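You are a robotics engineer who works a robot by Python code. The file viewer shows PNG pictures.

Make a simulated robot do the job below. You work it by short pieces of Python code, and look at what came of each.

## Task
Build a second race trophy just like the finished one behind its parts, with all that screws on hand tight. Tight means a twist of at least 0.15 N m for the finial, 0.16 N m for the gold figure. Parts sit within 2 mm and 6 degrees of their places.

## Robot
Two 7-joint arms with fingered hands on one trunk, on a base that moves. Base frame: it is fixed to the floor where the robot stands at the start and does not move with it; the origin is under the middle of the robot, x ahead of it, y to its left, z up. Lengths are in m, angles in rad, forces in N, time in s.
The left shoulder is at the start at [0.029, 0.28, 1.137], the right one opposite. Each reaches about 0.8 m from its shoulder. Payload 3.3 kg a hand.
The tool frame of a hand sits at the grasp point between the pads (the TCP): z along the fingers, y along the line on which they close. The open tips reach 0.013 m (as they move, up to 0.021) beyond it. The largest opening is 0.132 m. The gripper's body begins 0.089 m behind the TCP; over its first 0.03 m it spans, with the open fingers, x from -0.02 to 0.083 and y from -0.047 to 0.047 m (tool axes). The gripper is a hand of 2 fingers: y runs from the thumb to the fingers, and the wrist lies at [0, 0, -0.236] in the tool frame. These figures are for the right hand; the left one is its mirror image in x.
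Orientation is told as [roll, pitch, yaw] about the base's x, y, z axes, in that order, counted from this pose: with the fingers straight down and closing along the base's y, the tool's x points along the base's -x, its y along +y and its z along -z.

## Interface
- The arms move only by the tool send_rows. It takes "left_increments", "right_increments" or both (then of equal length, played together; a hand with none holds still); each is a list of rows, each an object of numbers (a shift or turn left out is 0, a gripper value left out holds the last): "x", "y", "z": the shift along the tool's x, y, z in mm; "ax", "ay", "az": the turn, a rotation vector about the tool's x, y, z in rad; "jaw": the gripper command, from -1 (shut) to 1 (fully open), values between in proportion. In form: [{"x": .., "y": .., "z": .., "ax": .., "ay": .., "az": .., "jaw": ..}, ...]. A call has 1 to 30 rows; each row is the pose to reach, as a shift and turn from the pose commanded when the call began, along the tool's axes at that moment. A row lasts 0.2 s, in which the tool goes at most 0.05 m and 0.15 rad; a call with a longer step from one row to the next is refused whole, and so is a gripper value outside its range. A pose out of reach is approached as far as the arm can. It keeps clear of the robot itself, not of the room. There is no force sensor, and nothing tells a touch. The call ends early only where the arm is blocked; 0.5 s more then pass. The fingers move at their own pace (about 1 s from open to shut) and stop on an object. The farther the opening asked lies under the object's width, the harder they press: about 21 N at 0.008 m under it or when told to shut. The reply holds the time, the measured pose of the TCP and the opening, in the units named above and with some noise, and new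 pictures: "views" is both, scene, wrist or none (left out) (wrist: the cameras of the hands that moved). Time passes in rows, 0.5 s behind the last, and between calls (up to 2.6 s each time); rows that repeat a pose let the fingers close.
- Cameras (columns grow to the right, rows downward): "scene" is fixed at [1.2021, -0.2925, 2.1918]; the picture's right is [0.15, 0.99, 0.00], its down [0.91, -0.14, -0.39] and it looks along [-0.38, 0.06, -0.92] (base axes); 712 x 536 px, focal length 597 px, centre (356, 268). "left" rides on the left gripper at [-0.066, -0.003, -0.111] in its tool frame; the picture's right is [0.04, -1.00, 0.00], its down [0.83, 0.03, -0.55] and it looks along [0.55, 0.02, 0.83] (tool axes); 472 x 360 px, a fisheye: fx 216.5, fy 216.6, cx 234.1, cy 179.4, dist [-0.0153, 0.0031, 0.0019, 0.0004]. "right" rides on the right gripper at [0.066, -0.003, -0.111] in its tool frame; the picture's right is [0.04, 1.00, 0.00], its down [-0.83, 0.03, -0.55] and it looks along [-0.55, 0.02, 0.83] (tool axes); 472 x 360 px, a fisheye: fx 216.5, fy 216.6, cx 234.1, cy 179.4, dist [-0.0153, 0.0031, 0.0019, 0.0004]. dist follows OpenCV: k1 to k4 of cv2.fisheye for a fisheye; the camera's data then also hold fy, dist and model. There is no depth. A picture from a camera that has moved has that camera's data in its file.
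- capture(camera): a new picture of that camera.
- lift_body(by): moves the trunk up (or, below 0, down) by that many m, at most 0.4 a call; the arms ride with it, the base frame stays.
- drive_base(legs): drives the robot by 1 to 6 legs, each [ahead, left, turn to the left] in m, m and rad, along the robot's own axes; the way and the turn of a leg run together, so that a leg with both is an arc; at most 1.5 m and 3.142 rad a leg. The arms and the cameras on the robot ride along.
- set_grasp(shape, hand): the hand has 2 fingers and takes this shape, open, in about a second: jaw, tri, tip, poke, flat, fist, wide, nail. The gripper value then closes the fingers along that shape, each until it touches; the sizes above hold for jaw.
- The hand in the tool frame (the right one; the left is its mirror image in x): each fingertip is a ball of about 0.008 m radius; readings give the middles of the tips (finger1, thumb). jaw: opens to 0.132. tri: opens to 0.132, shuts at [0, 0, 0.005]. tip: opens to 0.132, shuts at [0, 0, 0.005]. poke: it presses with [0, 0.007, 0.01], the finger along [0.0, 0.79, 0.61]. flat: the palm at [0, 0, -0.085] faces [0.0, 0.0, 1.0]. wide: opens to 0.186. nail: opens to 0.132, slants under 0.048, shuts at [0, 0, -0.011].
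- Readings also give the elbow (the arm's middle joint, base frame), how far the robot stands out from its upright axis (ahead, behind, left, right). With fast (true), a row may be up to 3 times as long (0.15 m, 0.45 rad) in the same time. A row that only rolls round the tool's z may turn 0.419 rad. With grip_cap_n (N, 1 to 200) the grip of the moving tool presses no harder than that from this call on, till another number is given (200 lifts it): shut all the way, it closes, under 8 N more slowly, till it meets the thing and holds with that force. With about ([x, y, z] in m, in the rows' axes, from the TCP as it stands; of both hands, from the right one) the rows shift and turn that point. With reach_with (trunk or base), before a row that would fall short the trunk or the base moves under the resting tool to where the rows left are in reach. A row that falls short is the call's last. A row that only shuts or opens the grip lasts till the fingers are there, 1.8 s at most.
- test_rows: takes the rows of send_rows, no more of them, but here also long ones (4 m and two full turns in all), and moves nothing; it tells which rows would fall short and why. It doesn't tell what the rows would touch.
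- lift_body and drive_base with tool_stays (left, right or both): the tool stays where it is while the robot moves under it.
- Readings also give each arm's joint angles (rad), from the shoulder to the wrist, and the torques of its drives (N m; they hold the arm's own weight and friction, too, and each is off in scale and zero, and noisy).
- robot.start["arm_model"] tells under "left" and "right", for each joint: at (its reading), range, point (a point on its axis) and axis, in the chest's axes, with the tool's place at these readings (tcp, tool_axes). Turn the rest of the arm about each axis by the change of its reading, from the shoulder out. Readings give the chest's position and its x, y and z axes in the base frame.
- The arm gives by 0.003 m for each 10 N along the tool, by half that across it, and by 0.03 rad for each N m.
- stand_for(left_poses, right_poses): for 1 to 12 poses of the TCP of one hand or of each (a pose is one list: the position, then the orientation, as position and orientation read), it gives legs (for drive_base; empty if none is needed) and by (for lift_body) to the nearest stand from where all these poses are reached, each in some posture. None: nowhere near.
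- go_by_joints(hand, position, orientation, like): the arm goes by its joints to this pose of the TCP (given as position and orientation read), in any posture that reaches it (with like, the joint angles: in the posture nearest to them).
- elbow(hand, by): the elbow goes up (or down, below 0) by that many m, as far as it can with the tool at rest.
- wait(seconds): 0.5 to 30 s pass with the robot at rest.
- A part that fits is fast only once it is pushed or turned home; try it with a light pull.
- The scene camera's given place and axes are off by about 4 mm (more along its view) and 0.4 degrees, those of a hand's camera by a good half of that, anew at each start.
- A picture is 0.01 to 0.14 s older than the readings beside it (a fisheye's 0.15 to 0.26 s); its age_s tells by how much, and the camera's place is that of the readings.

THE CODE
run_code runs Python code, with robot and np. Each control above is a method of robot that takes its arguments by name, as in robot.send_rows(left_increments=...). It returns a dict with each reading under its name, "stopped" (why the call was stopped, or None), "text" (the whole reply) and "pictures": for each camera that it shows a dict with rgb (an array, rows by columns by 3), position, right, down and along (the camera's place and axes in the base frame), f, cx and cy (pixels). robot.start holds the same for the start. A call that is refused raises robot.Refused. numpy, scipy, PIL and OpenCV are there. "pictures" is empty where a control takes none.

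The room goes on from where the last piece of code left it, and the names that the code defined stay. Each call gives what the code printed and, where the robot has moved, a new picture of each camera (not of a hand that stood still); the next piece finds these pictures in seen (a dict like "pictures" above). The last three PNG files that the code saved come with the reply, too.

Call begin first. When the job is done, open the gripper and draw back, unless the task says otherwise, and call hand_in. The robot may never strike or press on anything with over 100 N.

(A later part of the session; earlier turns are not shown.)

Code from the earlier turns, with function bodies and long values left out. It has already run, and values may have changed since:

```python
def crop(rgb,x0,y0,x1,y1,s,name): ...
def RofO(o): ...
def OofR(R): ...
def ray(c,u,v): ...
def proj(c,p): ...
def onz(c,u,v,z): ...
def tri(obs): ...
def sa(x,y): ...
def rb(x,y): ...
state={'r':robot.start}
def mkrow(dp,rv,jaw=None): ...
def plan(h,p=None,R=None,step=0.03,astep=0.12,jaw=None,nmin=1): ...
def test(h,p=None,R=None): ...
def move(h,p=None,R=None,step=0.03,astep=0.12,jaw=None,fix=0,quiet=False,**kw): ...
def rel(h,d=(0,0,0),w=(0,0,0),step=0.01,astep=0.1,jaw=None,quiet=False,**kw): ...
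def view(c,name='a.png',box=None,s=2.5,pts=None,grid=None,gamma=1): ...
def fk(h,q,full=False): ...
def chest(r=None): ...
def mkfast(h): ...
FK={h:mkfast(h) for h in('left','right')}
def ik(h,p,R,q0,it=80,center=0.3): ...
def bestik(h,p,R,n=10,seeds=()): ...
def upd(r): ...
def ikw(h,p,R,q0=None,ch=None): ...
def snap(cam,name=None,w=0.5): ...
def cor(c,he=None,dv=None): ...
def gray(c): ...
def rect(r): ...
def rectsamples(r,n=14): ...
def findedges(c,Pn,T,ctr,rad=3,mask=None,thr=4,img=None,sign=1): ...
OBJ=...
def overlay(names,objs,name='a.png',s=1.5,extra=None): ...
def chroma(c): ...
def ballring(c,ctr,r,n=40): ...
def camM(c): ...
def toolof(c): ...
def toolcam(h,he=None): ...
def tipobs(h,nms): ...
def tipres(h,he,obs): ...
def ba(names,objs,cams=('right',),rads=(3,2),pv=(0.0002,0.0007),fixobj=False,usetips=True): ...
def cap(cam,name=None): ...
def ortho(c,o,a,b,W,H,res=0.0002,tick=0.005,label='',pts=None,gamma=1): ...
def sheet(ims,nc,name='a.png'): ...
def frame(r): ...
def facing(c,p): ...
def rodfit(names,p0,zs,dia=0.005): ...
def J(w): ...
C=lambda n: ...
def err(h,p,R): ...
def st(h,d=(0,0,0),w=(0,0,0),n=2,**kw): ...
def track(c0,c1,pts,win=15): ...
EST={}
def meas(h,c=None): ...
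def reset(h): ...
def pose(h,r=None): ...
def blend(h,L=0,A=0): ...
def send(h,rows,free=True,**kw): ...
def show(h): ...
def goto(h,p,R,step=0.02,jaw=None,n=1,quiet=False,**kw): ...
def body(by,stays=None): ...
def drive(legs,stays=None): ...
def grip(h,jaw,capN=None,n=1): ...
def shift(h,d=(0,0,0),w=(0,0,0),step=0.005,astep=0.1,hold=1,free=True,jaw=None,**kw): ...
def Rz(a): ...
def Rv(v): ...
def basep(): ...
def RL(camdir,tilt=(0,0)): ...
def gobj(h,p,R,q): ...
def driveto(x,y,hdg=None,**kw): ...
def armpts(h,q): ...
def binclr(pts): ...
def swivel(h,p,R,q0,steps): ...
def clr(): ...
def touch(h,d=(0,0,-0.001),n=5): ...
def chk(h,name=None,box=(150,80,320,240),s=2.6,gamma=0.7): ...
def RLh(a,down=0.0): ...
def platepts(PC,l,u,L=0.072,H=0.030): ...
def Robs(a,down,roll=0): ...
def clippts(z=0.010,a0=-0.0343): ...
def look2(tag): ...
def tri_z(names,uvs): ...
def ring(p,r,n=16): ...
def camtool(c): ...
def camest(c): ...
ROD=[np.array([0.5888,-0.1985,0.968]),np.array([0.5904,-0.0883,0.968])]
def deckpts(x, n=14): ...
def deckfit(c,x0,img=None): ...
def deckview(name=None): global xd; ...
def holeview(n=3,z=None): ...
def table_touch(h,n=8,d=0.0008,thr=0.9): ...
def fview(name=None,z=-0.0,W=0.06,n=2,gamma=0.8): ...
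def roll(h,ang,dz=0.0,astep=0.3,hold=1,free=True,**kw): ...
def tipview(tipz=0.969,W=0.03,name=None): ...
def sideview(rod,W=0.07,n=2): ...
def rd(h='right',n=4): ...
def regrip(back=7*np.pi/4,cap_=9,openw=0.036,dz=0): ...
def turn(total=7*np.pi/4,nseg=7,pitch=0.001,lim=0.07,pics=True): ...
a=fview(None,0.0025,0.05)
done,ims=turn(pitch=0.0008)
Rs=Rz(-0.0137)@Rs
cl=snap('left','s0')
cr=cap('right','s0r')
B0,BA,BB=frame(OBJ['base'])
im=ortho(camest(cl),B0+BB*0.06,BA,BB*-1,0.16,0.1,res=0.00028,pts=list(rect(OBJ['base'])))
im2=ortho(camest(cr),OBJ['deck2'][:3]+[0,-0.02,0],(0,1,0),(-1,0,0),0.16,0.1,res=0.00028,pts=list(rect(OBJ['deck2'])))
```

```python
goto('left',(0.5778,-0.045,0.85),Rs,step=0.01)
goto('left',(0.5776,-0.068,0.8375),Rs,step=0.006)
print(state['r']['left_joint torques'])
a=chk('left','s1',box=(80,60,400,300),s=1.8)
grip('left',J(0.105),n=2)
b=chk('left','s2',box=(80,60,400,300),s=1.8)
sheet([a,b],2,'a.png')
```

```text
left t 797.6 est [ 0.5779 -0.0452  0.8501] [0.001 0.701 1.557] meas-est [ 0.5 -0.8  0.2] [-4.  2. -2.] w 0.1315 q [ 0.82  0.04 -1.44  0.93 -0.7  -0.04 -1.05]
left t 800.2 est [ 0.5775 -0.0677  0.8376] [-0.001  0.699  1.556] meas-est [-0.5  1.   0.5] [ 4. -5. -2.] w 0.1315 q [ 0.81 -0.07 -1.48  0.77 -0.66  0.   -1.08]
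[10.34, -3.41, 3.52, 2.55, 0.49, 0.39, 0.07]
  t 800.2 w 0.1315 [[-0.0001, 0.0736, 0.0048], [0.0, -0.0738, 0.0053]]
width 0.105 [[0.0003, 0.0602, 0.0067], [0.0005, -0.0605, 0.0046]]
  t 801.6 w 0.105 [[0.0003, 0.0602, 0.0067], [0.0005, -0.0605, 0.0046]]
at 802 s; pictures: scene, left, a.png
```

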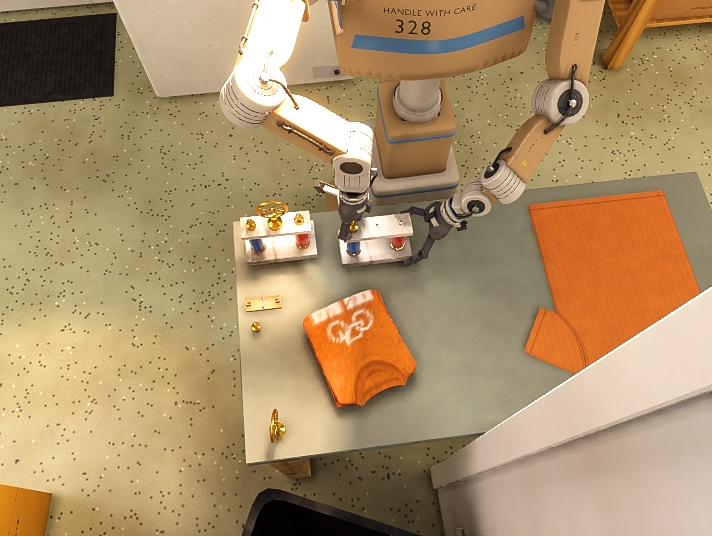

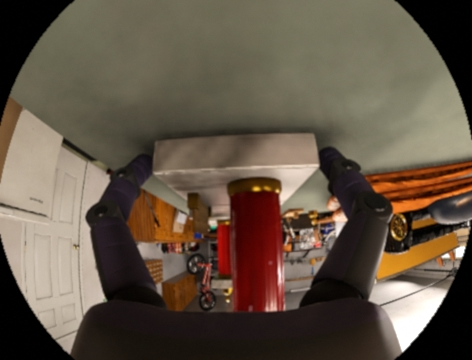

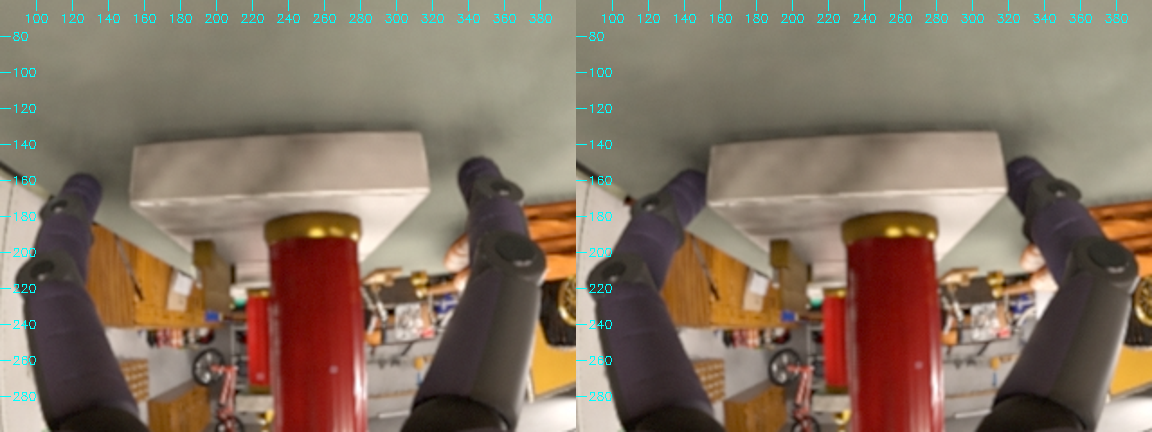

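```python
grip('left',-1,capN=7,n=2); grip('left',-1,capN=15,n=2)
print(state['r']['left_joint torques'])
ims=[]
roll('right',np.pi/2); ims.append(fview(None,0.003,0.04)); show('right')
for i in range(3):
    roll('right',-np.pi/2); upd(robot.wait(seconds=0.5)); ims.append(fview(None,0.003,0.04)); show('right')
sheet(ims,2,'a.png')
```

```text
width 0.0909 [[-0.0006, 0.0512, 0.0046], [-0.0007, -0.055, 0.0049]]
width 0.089 [[-0.0006, 0.0512, 0.0046], [-0.0007, -0.055, 0.0049]]
[11.37, -3.01, 3.82, 2.59, 0.94, 0.29, 0.04]
right t 805.2 est [ 0.5881 -0.1982  0.9729] [ 0.004  0.002 -0.573] meas-est [-0.   0.   0.1] [ 1. -3. -3.] w 0.0371 q [ 1.54  0.5  -1.93  1.78 -1.2  -0.11  1.85]
right t 807.4 est [ 0.5888 -0.1983  0.9724] [ 0.003 -0.004  0.999] meas-est [ 0.1  0.1 -0.1] [-1.  1. -1.] w 0.0371 q [ 1.66  0.44 -2.13  1.8  -1.04 -0.03  0.33]
right t 809.5 est [ 0.5886 -0.1986  0.9728] [-0.001 -0.003  2.572] meas-est [-0.2 -0.1 -0.1] [ 1. -0. -2.] w 0.0371 q [ 1.69  0.42 -2.18  1.8  -1.   -0.02 -1.22]
right t 811.7 est [ 0.589  -0.1984  0.9724] [-0.003  0.    -2.142] meas-est [-0.3  0.   0.7] [ 1.  2. -4.] w 0.0374 q [ 1.74  0.38 -2.28  1.81 -0.91  0.02 -2.76]
at 812 s; pictures: scene, right, left, a.png
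```

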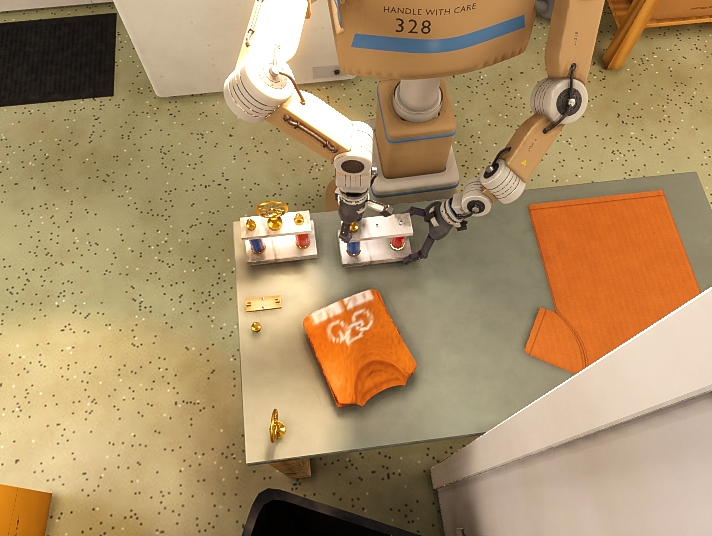

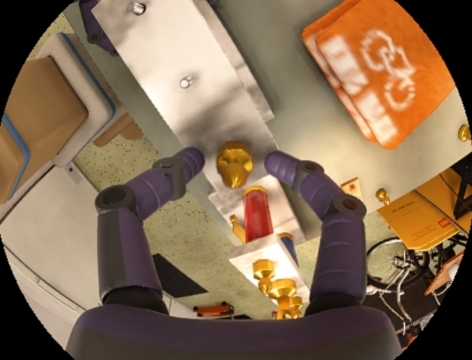

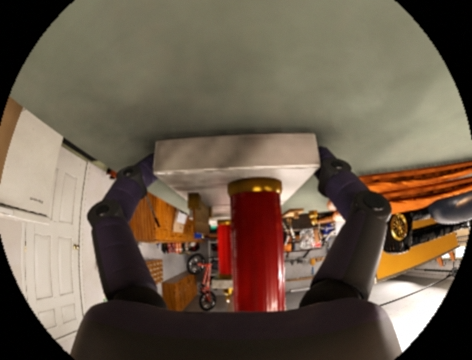

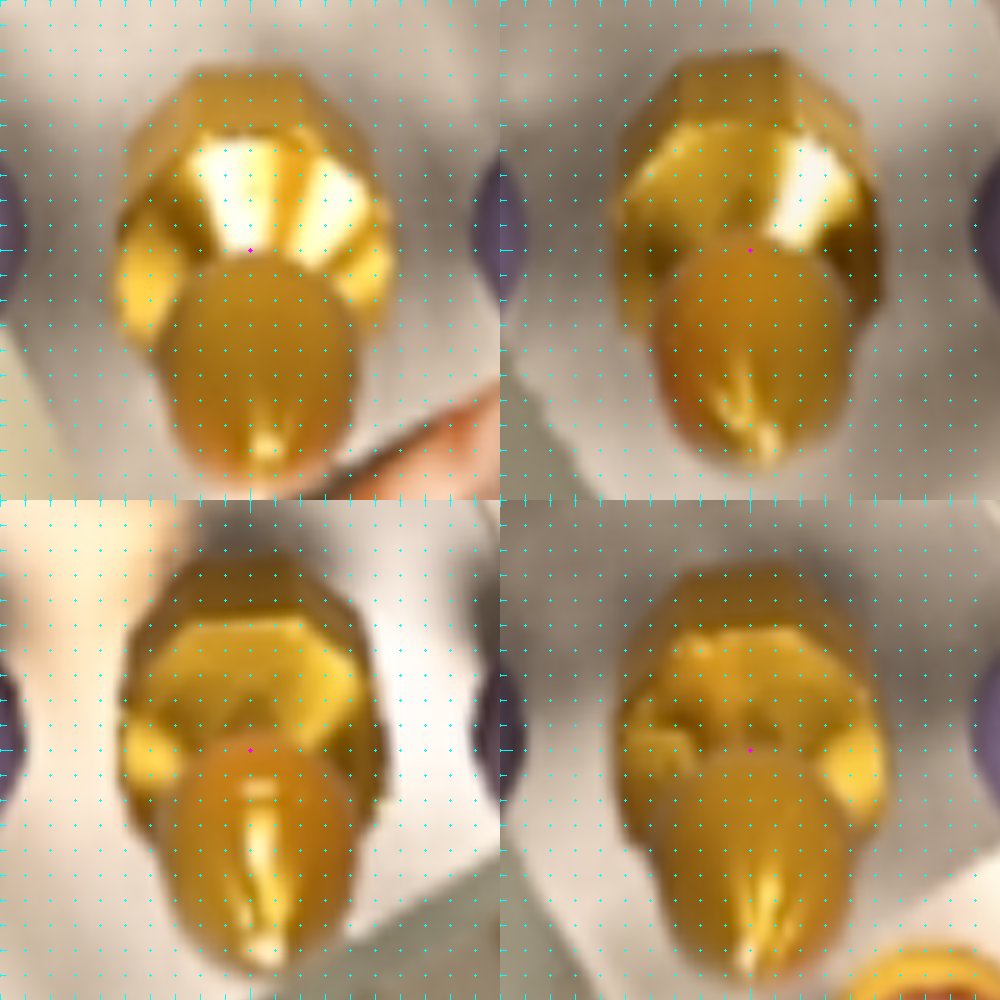

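```python
roll('right',-0.07,dz=0.0007)
d,T_=rd(n=4)
grip('right',-1,capN=7,n=2); grip('right',-1,capN=16,n=2)
d,T_=rd(n=2); a=fview(None,0.003,0.05)
done,ims=turn(total=5.5,nseg=16,pitch=0.0006,lim=0.07)
print(done)
sheet(ims[-5:],5,'b.png'); sheet([a],1,'a.png')
```

```text
est [ 0.5891 -0.1982  0.9716] d [-0.1 -0.1  0.1] tq [11.7   0.29  4.14 -0.17 -0.04  0.06 -0.09] t7 -0.090 q7 -2.826 w 0.0367
width 0.0193 [[-0.0002, 0.016, 0.0048], [-0.0003, -0.0166, 0.0037]]
width 0.0186 [[-0.0002, 0.016, 0.0048], [0.0002, -0.0163, 0.0036]]
est [ 0.5891 -0.1982  0.9716] d [-0.2 -0.2 -0.5] tq [12.54  0.31  4.68 -0.12 -0.02 -0.06 -0.06] t7 -0.060 q7 -2.826 w 0.0186
est [ 0.5891 -0.1982  0.9715] d [ 0.4 -0.8  0.3] tq [13.87 -0.83  6.44 -0.49  0.82 -0.29 -0.06] t7 -0.060 q7 -2.501 w 0.0185
est [ 0.5891 -0.1982  0.9715] d [ 0.2 -0.2  0.5] tq [14.01  0.36  5.73 -0.51  0.49 -0.45 -0.1 ] t7 -0.100 q7 -2.183 w 0.0185
est [ 0.5891 -0.1982  0.9715] d [-0.1 -0.3  0.6] tq [14.42  0.43  6.38 -0.39  0.38 -0.39 -0.05] t7 -0.050 q7 -1.854 w 0.0184
est [ 0.5891 -0.1982  0.9714] d [-0.1 -0.1  0.2] tq [14.63  0.12  6.68 -0.21  0.44 -0.36 -0.08] t7 -0.080 q7 -1.529 w 0.0184
est [ 0.5891 -0.1982  0.9714] d [-0.1 -1.   0.3] tq [12.82 -0.39  5.82  0.95  0.27  0.34 -0.1 ] t7 -0.100 q7 -1.197 w 0.0184
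est [ 0.5891 -0.1982  0.9714] d [-0.6 -0.6 -0.1] tq [12.91 -0.3   6.34  1.26  0.21  0.61 -0.07] t7 -0.070 q7 -0.859 w 0.0183
est [ 0.5891 -0.1982  0.9713] d [-0.1 -0.6  0. ] tq [14.34  0.06  6.69  0.37  0.36 -0.31 -0.09] t7 -0.090 q7 -0.536 w 0.0183
est [ 0.5891 -0.1982  0.9713] d [0.2 0.1 0. ] tq [13.58 -0.05  6.62  1.03  0.31  0.14 -0.07] t7 -0.070 q7 -0.197 w 0.0183
est [ 0.5891 -0.1982  0.9713] d [ 0.3 -0.3  0.2] tq [14.07  0.14  6.77  0.69  0.36 -0.19 -0.09] t7 -0.090 q7 0.143 w 0.0183
est [ 0.5891 -0.1982  0.9712] d [ 0.4  0.  -0.5] tq [13.16 -0.07  6.34  0.52  0.49 -0.13 -0.1 ] t7 -0.100 q7 0.478 w 0.0183
est [ 0.5891 -0.1982  0.9712] d [0.3 0.4 1. ] tq [11.96  0.29  5.73  1.38  0.2   0.55 -0.07] t7 -0.070 q7 0.819 w 0.0183
est [ 0.5891 -0.1982  0.9712] d [-0.3  0.1  0.8] tq [12.18  0.14  6.04  1.7   0.14  0.78 -0.05] t7 -0.050 q7 1.180 w 0.0183
est [ 0.5891 -0.1982  0.9711] d [-0.7  0.6 -0.5] tq [11.98 -0.3   5.94  1.36  0.39  0.65 -0.07] t7 -0.070 q7 1.522 w 0.0183
est [ 0.5891 -0.1982  0.9711] d [-0.4 -0.  -0.1] tq [13.54  0.24  6.33  0.9   0.2   0.11 -0.1 ] t7 -0.100 q7 1.852 w 0.0183
est [ 0.5891 -0.1982  0.9711] d [ 0.6 -0.4  0.9] tq [13.92  0.23  6.92  0.61  0.46 -0.21 -0.08] t7 -0.080 q7 2.196 w 0.0183
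est [ 0.5891 -0.1982  0.971 ] d [0.9 0.1 1.2] tq [14.26  0.32  6.86  0.77  0.4  -0.19 -0.06] t7 -0.060 q7 2.534 w 0.0181
5.5
at 839 s; pictures: scene, right, b.png, a.png
```

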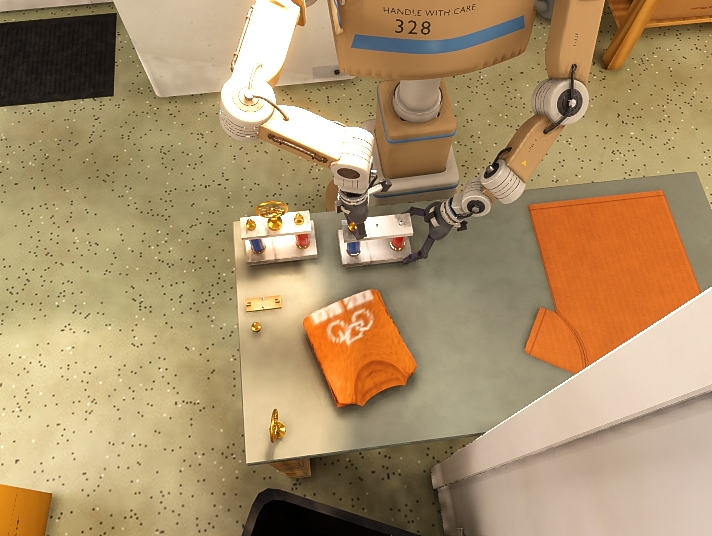

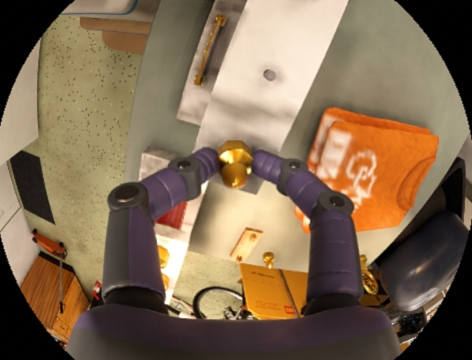

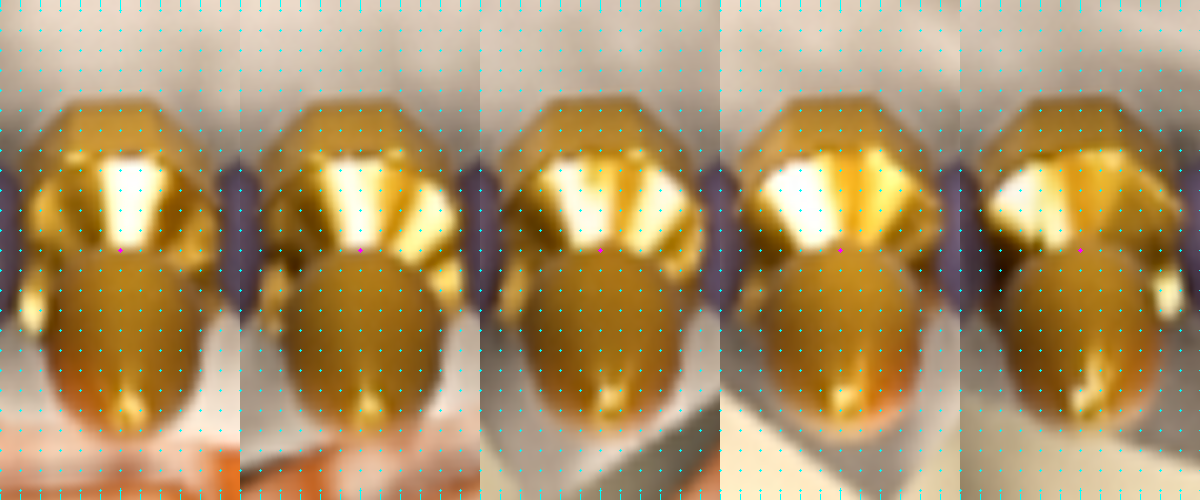

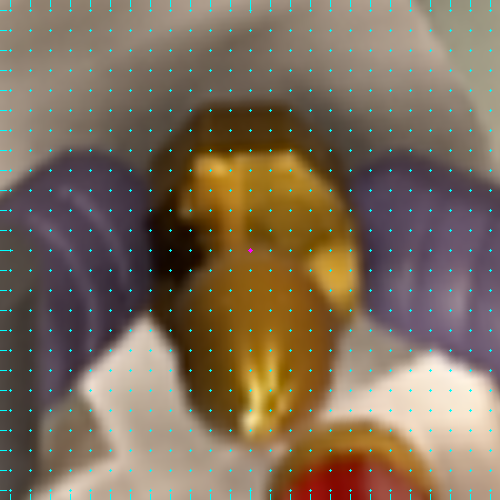

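```python
regrip(cap_=7,dz=-0.0003); grip('right',-1,capN=16,n=2); a=fview(None,0.003,0.05)
done,ims=turn(total=5.5,nseg=16,pitch=0.0005,lim=0.07)
print(done)
sheet(ims[-5:],5,'b.png'); sheet([a],1,'a.png')
```

```text
width 0.0194 [[0.0002, 0.0166, 0.0051], [-0.0001, -0.0163, 0.0032]]
width 0.0178 [[0.0, 0.016, 0.0052], [0.0001, -0.0149, 0.0041]]
est [ 0.5891 -0.1982  0.9713] d [-0.2  0.4  0.6] tq [13.28  0.03  5.2  -0.57  0.05 -0.37 -0.1 ] t7 -0.100 q7 -2.508 w 0.0176
est [ 0.5891 -0.1982  0.9713] d [0.3 1.  0.5] tq [12.32 -0.27  5.04  0.76 -0.01  0.45 -0.09] t7 -0.090 q7 -2.178 w 0.0176
est [ 0.5891 -0.1982  0.9713] d [-0.9  0.7 -0.3] tq [12.31  0.    5.39  1.24 -0.12  0.75 -0.07] t7 -0.070 q7 -1.852 w 0.0175
est [ 0.5891 -0.1982  0.9712] d [ 0.2 -0.2 -0. ] tq [12.16 -0.54  5.22  0.97 -0.05  0.55 -0.1 ] t7 -0.100 q7 -1.532 w 0.0174
est [ 0.5891 -0.1982  0.9712] d [-0.3 -0.2  0.1] tq [12.95  0.1   5.54  1.15 -0.33  0.41 -0.01] t7 -0.010 q7 -1.192 w 0.0173
est [ 0.5891 -0.1982  0.9712] d [-0.2 -0.6  0.4] tq [11.73 -0.05  5.12  1.21 -0.09  0.69 -0.03] t7 -0.030 q7 -0.855 w 0.0173
est [ 0.5891 -0.1982  0.9711] d [-0.3 -0.2  1. ] tq [12.42 -0.26  5.73  1.55 -0.11  0.82 -0.06] t7 -0.060 q7 -0.525 w 0.017
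est [ 0.5891 -0.1982  0.9711] d [-0.3 -1.   0.9] tq [12.78 -0.54  6.19  1.21  0.26  0.51 -0.08] t7 -0.080 q7 -0.201 w 0.0169
est [ 0.5891 -0.1982  0.9711] d [-0.1 -0.4  1. ] tq [13.78 -0.65  7.07  0.66  0.82 -0.15 -0.05] t7 -0.050 q7 0.129 w 0.0156
est [ 0.5891 -0.1982  0.9711] d [ 0.4 -0.5  1. ] tq [13.25 -0.7   7.39  1.28  0.97  0.38 -0.03] t7 -0.030 q7 0.487 w 0.0153
est [ 0.5891 -0.1982  0.971 ] d [-0.4 -0.3  1.3] tq [13.61 -0.56  7.44  0.79  0.99  0.07 -0.02] t7 -0.020 q7 0.840 w 0.015
est [ 0.5891 -0.1982  0.971 ] d [ 0.3 -0.8  1.3] tq [14.2   0.27  7.08  0.6   0.58 -0.23 -0.01] t7 -0.010 q7 1.157 w 0.015
torque! 0.0 -0.01
4.125
at 864 s; pictures: scene, right, b.png, a.png
```

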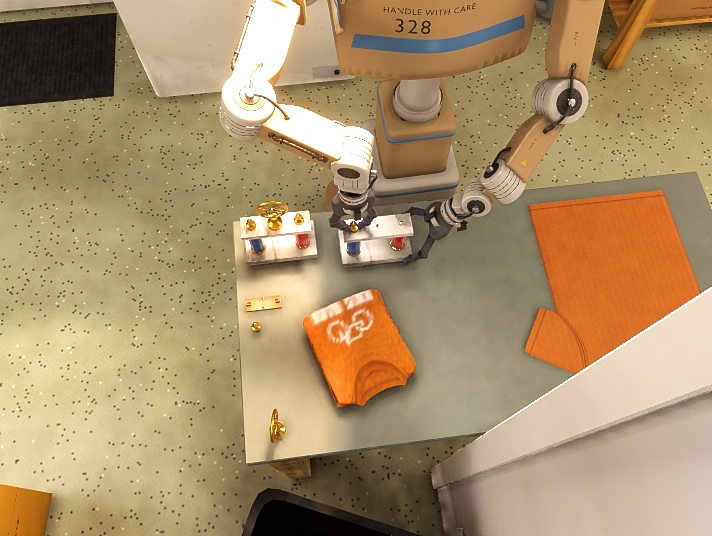

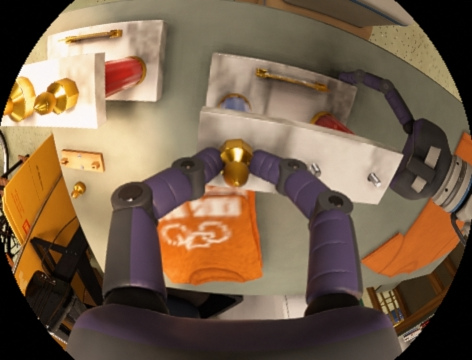

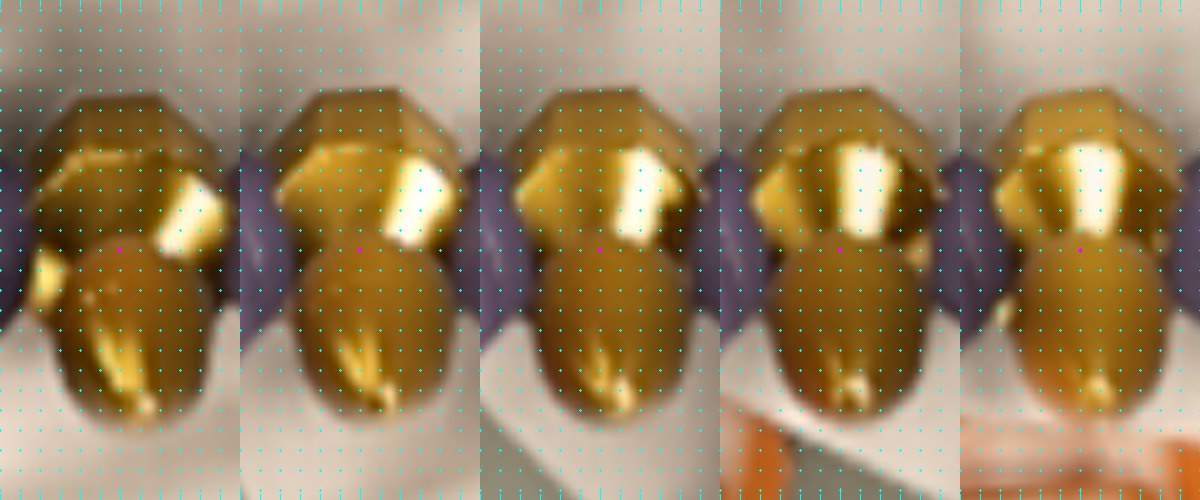

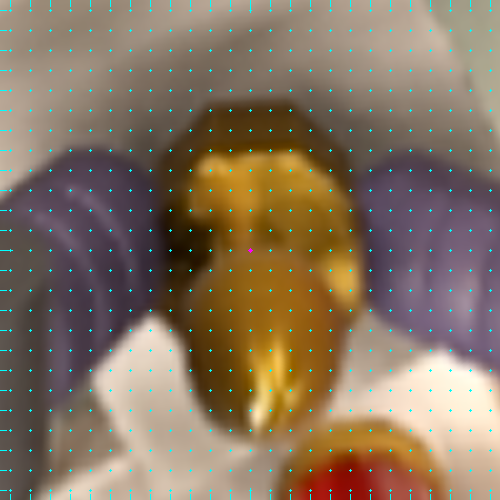

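```python
send('right',[{'jaw':J(0.032)}]*2,free=False)
roll('right',-np.pi,astep=0.35)
rd(n=3)
for i in range(7):
    shift('right',(0,0,-0.0006),free=False); d,T_=rd(n=2)
    if T_[0]<10.9: break
sheet([fview(None,0.003,0.05)],1,'a.png'); print(state['r']['right_fingertips'])
```

```text
est [ 0.5889 -0.1987  0.9724] d [0.1 0.3 0.5] tq [12.22  0.28  4.7   0.02  0.    0.01 -0.08] t7 -0.077 q7 -1.873 w 0.0328
est [ 0.5889 -0.1987  0.9718] d [1.5 0.5 0.6] tq [12.22  0.33  4.75  0.02  0.01  0.02 -0.08] t7 -0.080 q7 -1.873 w 0.0328
est [ 0.5889 -0.1987  0.9712] d [-0.2  0.9  0.8] tq [11.96 -0.16  4.58  0.05  0.06  0.04 -0.06] t7 -0.060 q7 -1.870 w 0.0309
est [ 0.5889 -0.1987  0.9706] d [-0.   0.6  0.9] tq [11.52  0.53  4.26 -0.09  0.04 -0.2  -0.08] t7 -0.085 q7 -1.873 w 0.0331
est [ 0.5889 -0.1987  0.97  ] d [0.3 0.6 2.5] tq [11.32  0.12  4.05 -0.26  0.06 -0.16 -0.09] t7 -0.090 q7 -1.872 w 0.0309
est [ 0.5889 -0.1987  0.9694] d [-0.4  0.6  2. ] tq [10.48  0.23  3.58  0.32 -0.13  0.18 -0.05] t7 -0.050 q7 -1.871 w 0.0332
[[0.0005, 0.0238, 0.0051], [-0.0001, -0.0248, 0.0034]]
at 878 s; pictures: scene, right, a.png
```

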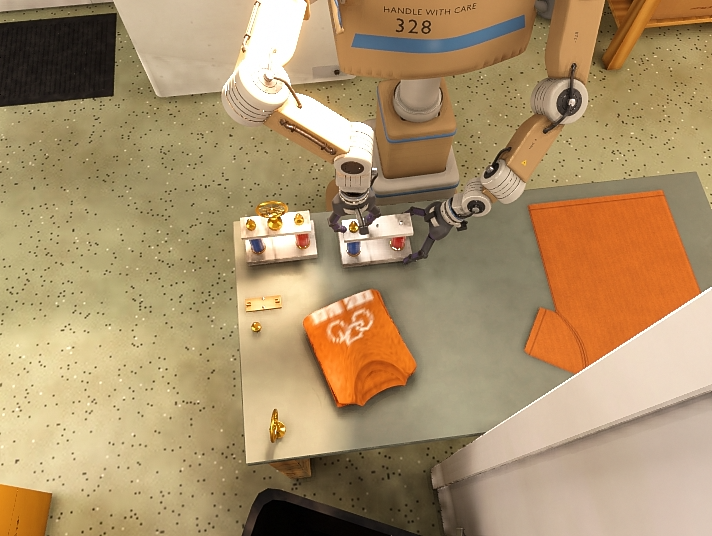

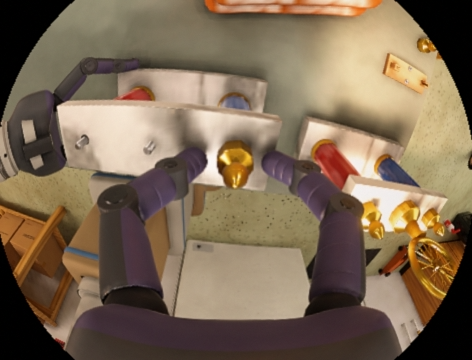

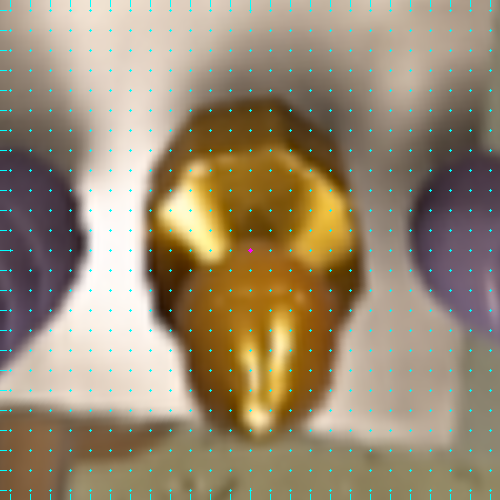

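```python
def wrench(dt,h='right',q=None):
    q=np.array(state['r'][h+'_joint angles'] if q is None else q,float); cp,cR=chest(); T,RR,Jc,pts=FK[h](q)
    sd=np.array([.25,.35,.15,.25,.08,.12,.02]); A=Jc.T/sd[:,None]
    prior=np.diag(1/np.array([10,10,10,.15,.15,.5]))
    w=np.linalg.lstsq(np.vstack([A,prior]),np.r_[np.asarray(dt)/sd,np.zeros(6)],rcond=None)[0]
    return np.r_[cR@w[:3],cR@w[3:]]   # what the hand exerts
print(FK['right'](np.array(state['r']['right_joint angles']))[2].round(2))
t0=np.array([12.2,0.3,4.7,0.0,0.0,0.0,-0.08])
for t in ([10.48,0.23,3.58,0.32,-0.13,0.18,-0.05],[13.28,0.03,5.2,-0.57,0.05,-0.37,-0.1],[12.31,0.,5.39,1.24,-0.12,0.75,-0.07],[13.78,-0.65,7.07,0.66,0.82,-0.15,-0.05],[13.25,-0.7,7.39,1.28,0.97,0.38,-0.03],[14.2,0.27,7.08,0.6,0.58,-0.23,-0.01]):
    print(np.round(wrench(np.array(t)-t0),2))
```

```text
[[ 0.4   0.06  0.15 -0.35  0.07 -0.23  0.  ]
 [ 0.   -0.29  0.4   0.11  0.3   0.05 -0.  ]
 [ 0.34  0.01  0.19 -0.01  0.   -0.    0.  ]
 [-0.    0.13  0.91  0.13  0.98  0.22  0.01]
 [-1.   -0.   -0.4   0.54 -0.22  0.98 -0.  ]
 [ 0.   -0.99  0.12  0.83 -0.01  0.   -1.  ]]
[-0.84 -0.29 -4.33 -0.   -0.01 -0.03]
[ 1.5   0.1   1.45 -0.06 -0.01  0.02]
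[-3.48  0.59  4.81 -0.04 -0.03 -0.01]
[-0.33  3.26  5.23 -0.12 -0.17 -0.03]
[-2.13  4.1   6.2  -0.08 -0.13 -0.05]
[-0.35  2.22  6.78 -0.05 -0.18 -0.07]
at 878 s; pictures: none, as the robot has not moved
```

```python
shift('right',(0,0,0.0022),free=False)
roll('right',-0.22,free=False)
shift('right',(0,0,-0.0008),free=False)
d,T0=rd(n=3); a=fview(None,0.003,0.05)
grip('right',-1,capN=7,n=2); grip('right',-1,capN=18,n=2)
t0=np.array([12.1,0.25,4.6,0.0,0.0,0.0,-0.08])
def rdw(n=2):
    P_=[];T_=[]
    for i in range(n):
        r=upd(robot.wait(seconds=0.5)); P_.append(meas('right')[0]); T_.append(r['right_joint torques'])
    T_=np.mean(T_,0); w=wrench(T_-t0); d=(np.mean(P_,0)-EST['right'][0])*1e3
    print('z %.4f'%EST['right'][0][2],'d',np.round(d,1),'F',np.round(w[:3],1),'twist %.3f'%(T_[6]-t0[6]),'q7 %.2f'%r['right_joint angles'][6],'w',r['right_gripper_width'],np.round(np.array(r['right_fingertips'])*1e3,1).tolist()); return w,T_[6]-t0[6]
w,tw=rdw()
for i in range(3):
    if w[2]>-1: shift('right',(0,0,-min(0.001,(w[2]+2)*0.0003)),free=False); w,tw=rdw()
ims=[fview(None,0.003,0.05,n=1)[:,110:390]]
for i in range(4):
    roll('right',0.2,free=False); w,tw=rdw(); ims.append(fview(None,0.003,0.05,n=1)[:,110:390])
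    if tw>0.2: break
sheet(ims,5,'b.png'); sheet([a],1,'a.png')
```

```text
est [ 0.5889 -0.1987  0.9708] d [-0.6  0.2  1.6] tq [11.37  0.17  4.46 -0.06  0.33 -0.13 -0.1 ] t7 -0.100 q7 -2.088 w 0.0329
width 0.0186 [[-0.0004, 0.0164, 0.0048], [0.0002, -0.0172, 0.0043]]
width 0.0178 [[-0.0004, 0.0164, 0.0048], [0.0007, -0.0165, 0.0041]]
z 0.9708 d [-0.4  0.4  0.2] F [-0.5 -1.1 -0.5] twist -0.030 q7 -2.09 w 0.0177 [[-0.4, 16.4, 4.8], [0.7, -16.5, 4.1]]
z 0.9703 d [-0.4  0.4  0.7] F [-0.6 -1.2 -0.6] twist -0.035 q7 -2.09 w 0.0177 [[-0.4, 16.4, 4.8], [0.7, -16.5, 4.1]]
z 0.9699 d [-0.3  0.6  1.1] F [ 1.4  0.1 -4. ] twist -0.025 q7 -2.09 w 0.0177 [[-0.4, 16.4, 4.8], [0.7, -16.5, 4.1]]
z 0.9699 d [0.1 1.  1.2] F [ 0.6  0.5 -4. ] twist 0.195 q7 -1.91 w 0.0178 [[-0.4, 16.4, 4.8], [0.7, -16.5, 4.1]]
z 0.9699 d [0.1 1.  1.2] F [ 0.8  0.3 -3.7] twist 0.260 q7 -1.72 w 0.0178 [[-0.4, 16.4, 4.8], [0.7, -16.5, 4.1]]
at 891 s; pictures: scene, right, b.png, a.png
```

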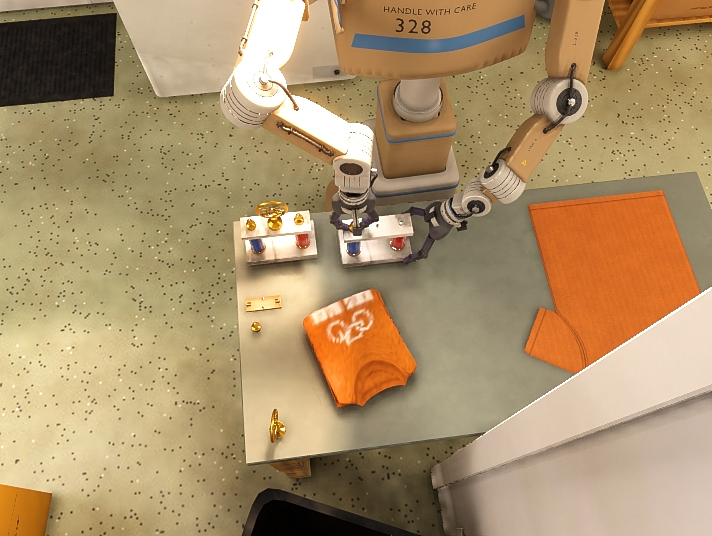

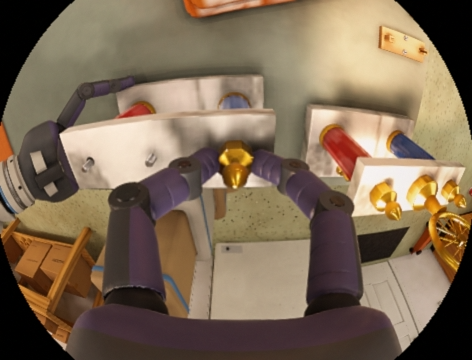

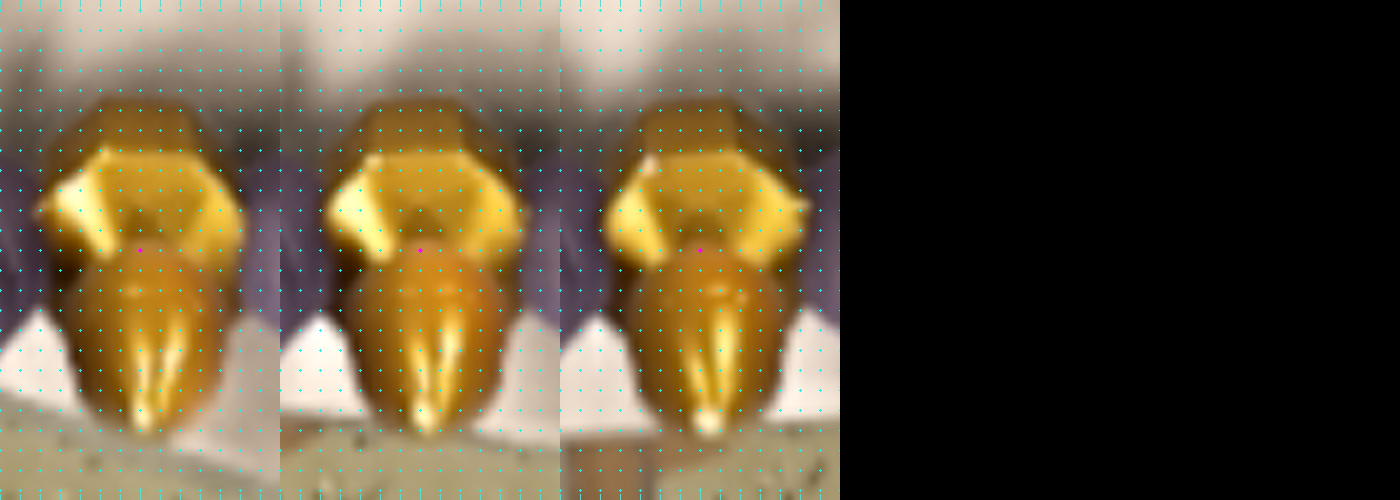

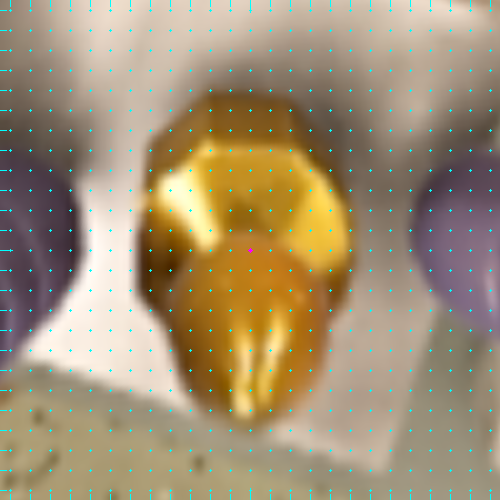

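```python
roll('right',-0.05,free=False)
shift('right',(0,0,0.0012),free=False); w,tw=rdw()
shift('right',(0,0,0.0006),free=False); w,tw=rdw()
ims=[fview(None,0.003,0.05,n=1)[:,110:390]]
for i in range(4):
    roll('right',0.12,free=False); w,tw=rdw(3); ims.append(fview(None,0.003,0.05,n=1)[:,110:390])
    if tw>0.27: break
sheet(ims,5,'b.png')
```

```text
z 0.9711 d [-0.2  1.   0.3] F [-1.9 -0.8  2.4] twist 0.130 q7 -1.77 w 0.0173 [[-0.4, 16.4, 4.8], [0.7, -16.5, 4.1]]
z 0.9717 d [-0.   1.2 -0.4] F [0.5 0.6 2.1] twist 0.125 q7 -1.77 w 0.0175 [[-0.4, 16.4, 4.8], [0.7, -16.5, 4.1]]
z 0.9717 d [-0.6  1.4 -0.5] F [-1.8  0.5  2.6] twist 0.060 q7 -1.65 w 0.0165 [[0.0, 13.2, 4.0], [0.2, -14.5, 3.6]]
z 0.9717 d [-0.5  1.2  0.4] F [0.7 0.9 2.2] twist 0.143 q7 -1.54 w 0.0166 [[0.0, 13.2, 4.0], [0.2, -14.5, 3.6]]
z 0.9717 d [-0.3  0.7 -0.2] F [-2.7 -0.8  3.2] twist 0.157 q7 -1.42 w 0.0167 [[0.0, 13.2, 4.0], [0.0, -16.2, 4.6]]
z 0.9717 d [-0.2  0.4  0.1] F [-3.1 -1.4  3. ] twist 0.207 q7 -1.31 w 0.0169 [[0.0, 13.2, 4.0], [0.0, -16.2, 4.6]]
at 902 s; pictures: scene, right, b.png
```

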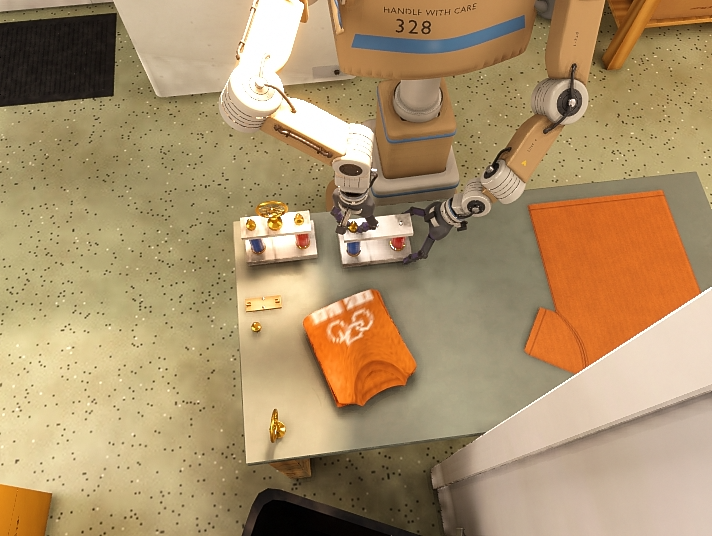

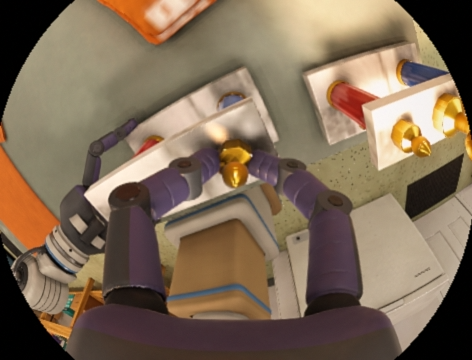

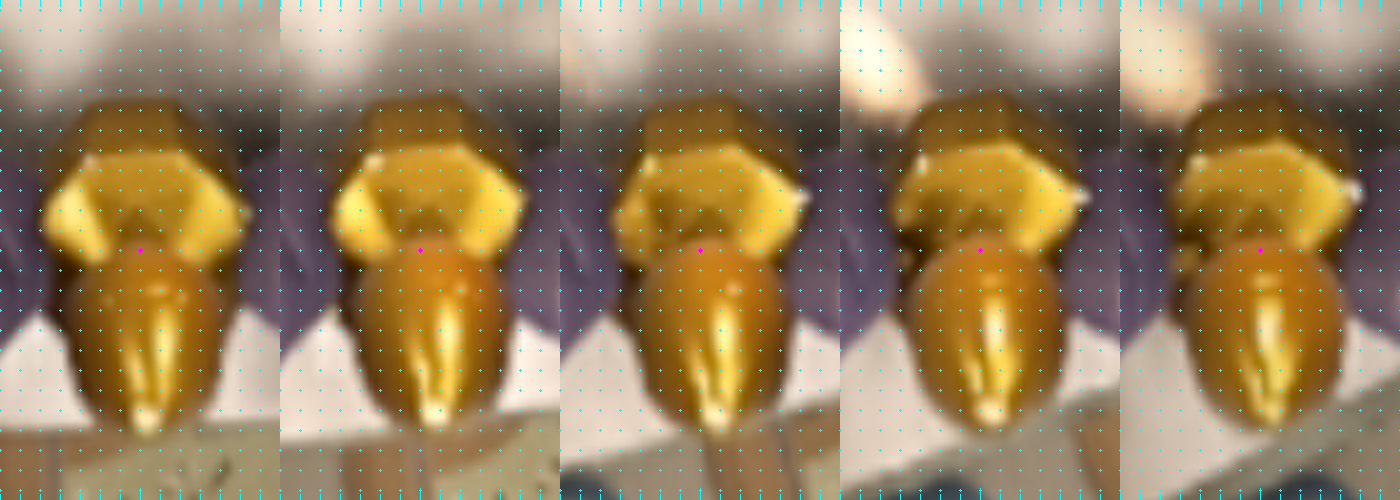

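```python
send('right',[{'jaw':J(0.03)}]*2,free=False)
roll('right',-0.26,free=False)
shift('right',(0,0.0003,-0.0008),free=False)
w,tw=rdw(2); a=fview(None,0.003,0.05)
grip('right',-1,capN=7,n=2); grip('right',-1,capN=21,n=2)
w,tw=rdw(2)
ims=[fview(None,0.003,0.05,n=1)[:,110:390]]
for i in range(4):
    roll('right',0.1,free=False); w,tw=rdw(3); ims.append(fview(None,0.003,0.05,n=1)[:,110:390])
    if tw>0.33: break
sheet(ims,5,'b.png'); sheet([a],1,'a.png')
```

```text
z 0.9709 d [-0.2  1.3  0.7] F [-0.9  1.  -0.6] twist 0.015 q7 -1.55 w 0.0299 [[0.5, 22.9, 5.0], [-0.4, -22.4, 4.1]]
width 0.0181 [[-0.0003, 0.0168, 0.0054], [-0.0002, -0.0162, 0.0038]]
width 0.0168 [[0.0007, 0.0156, 0.0047], [0.0005, -0.0147, 0.0042]]
z 0.9709 d [-0.8  1.1  0.4] F [-0.7 -0.9  1.4] twist -0.020 q7 -1.55 w 0.0168 [[0.7, 15.6, 4.7], [0.5, -14.7, 4.2]]
z 0.9709 d [-0.6  0.6  0.7] F [-1.  -1.9 -1.7] twist 0.063 q7 -1.46 w 0.0127 [[-0.2, 19.6, 5.9], [0.4, -17.3, 6.1]]
z 0.9709 d [-0.7  3.5  3.4] F [-0.4 -4.3 -8.2] twist 0.063 q7 -1.36 w 0.0034 [[-0.5, 20.5, 7.7], [-0.1, -14.5, 8.1]]
z 0.9709 d [-1.   3.4  4. ] F [ 0.6 -4.5 -6.7] twist 0.127 q7 -1.26 w 0.0052 [[-0.5, 20.5, 7.7], [-0.6, -13.7, 6.7]]
z 0.9709 d [-2.3  5.4  2.4] F [ 4.3 -9.  -6.8] twist -0.063 q7 -1.17 w 0.0064 [[-0.8, 16.1, 6.0], [-0.2, -11.4, 5.8]]
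at 918 s; pictures: scene, right, b.png, a.png
```

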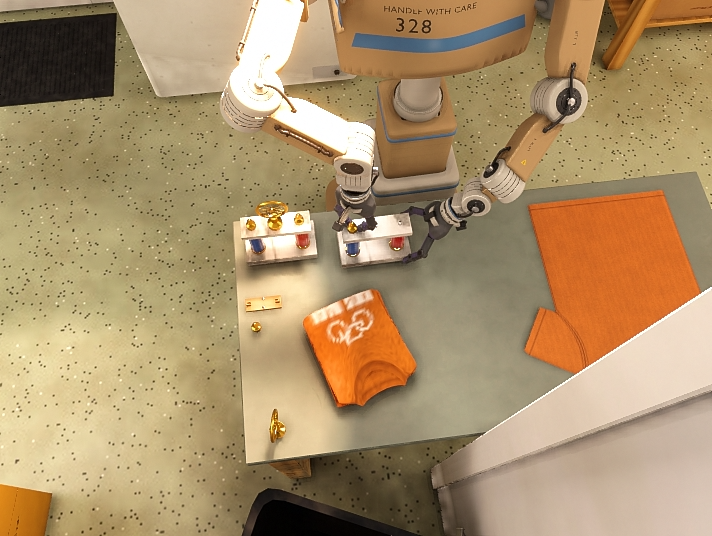

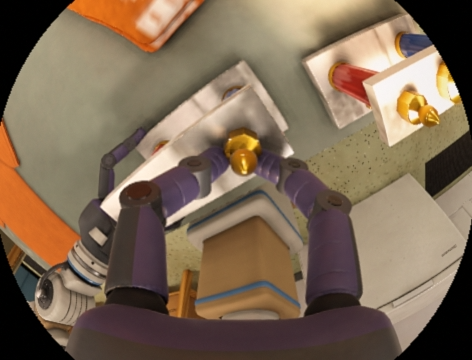

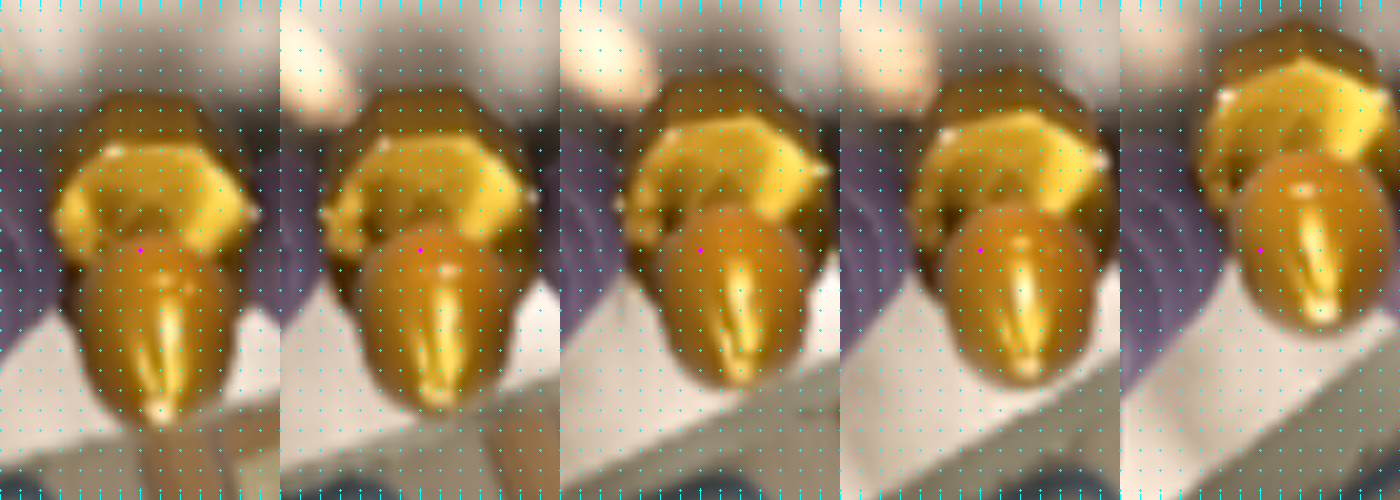

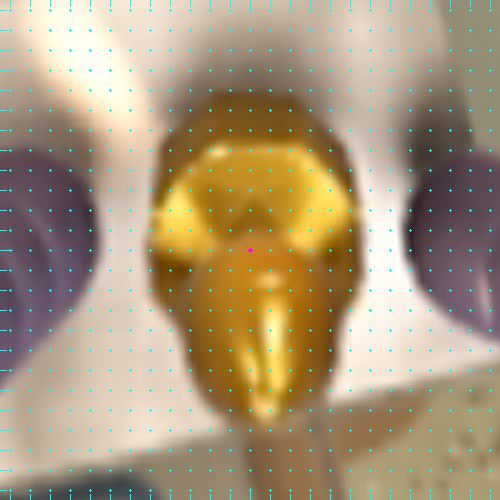

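```python
send('right',[{'jaw':J(0.04)}]*3,free=False,grip_cap_n=14)
shift('right',(0,0,0.002),free=False)
w,tw=rdw(2); a=fview(None,0.005,0.05)
cr=cap('right','s3'); cl=cap('left','s4')
im2=ortho(camest(cr),OBJ['deck2'][:3]+[0,0,0.001],(0,1,0),(-1,0,0),0.2,0.1,res=0.0002,pts=list(rect(OBJ['deck2'])+[0,0,0.001]))
sheet([im2],1,'b.png'); sheet([a],1,'a.png')
view(cl,'c.png',(80,60,400,300),1.8,grid=20,gamma=0.7)
print(state['r']['left_joint torques'],state['r']['left_fingertips'],state['r']['left_gripper_width'])
```

```text
z 0.9729 d [-0.5  0.4 -0.2] F [-0.6  0.3  1.5] twist -0.005 q7 -1.17 w 0.0404 [[0.2, 27.6, 5.6], [-0.6, -28.0, 4.3]]
[11.23, -2.44, 3.23, 2.05, 0.26, 0.2, 0.06] [[0.0005, 0.0512, 0.0052], [0.0, -0.0562, 0.0056]] 0.087
at 921 s; pictures: scene, right, b.png, a.png, c.png
```

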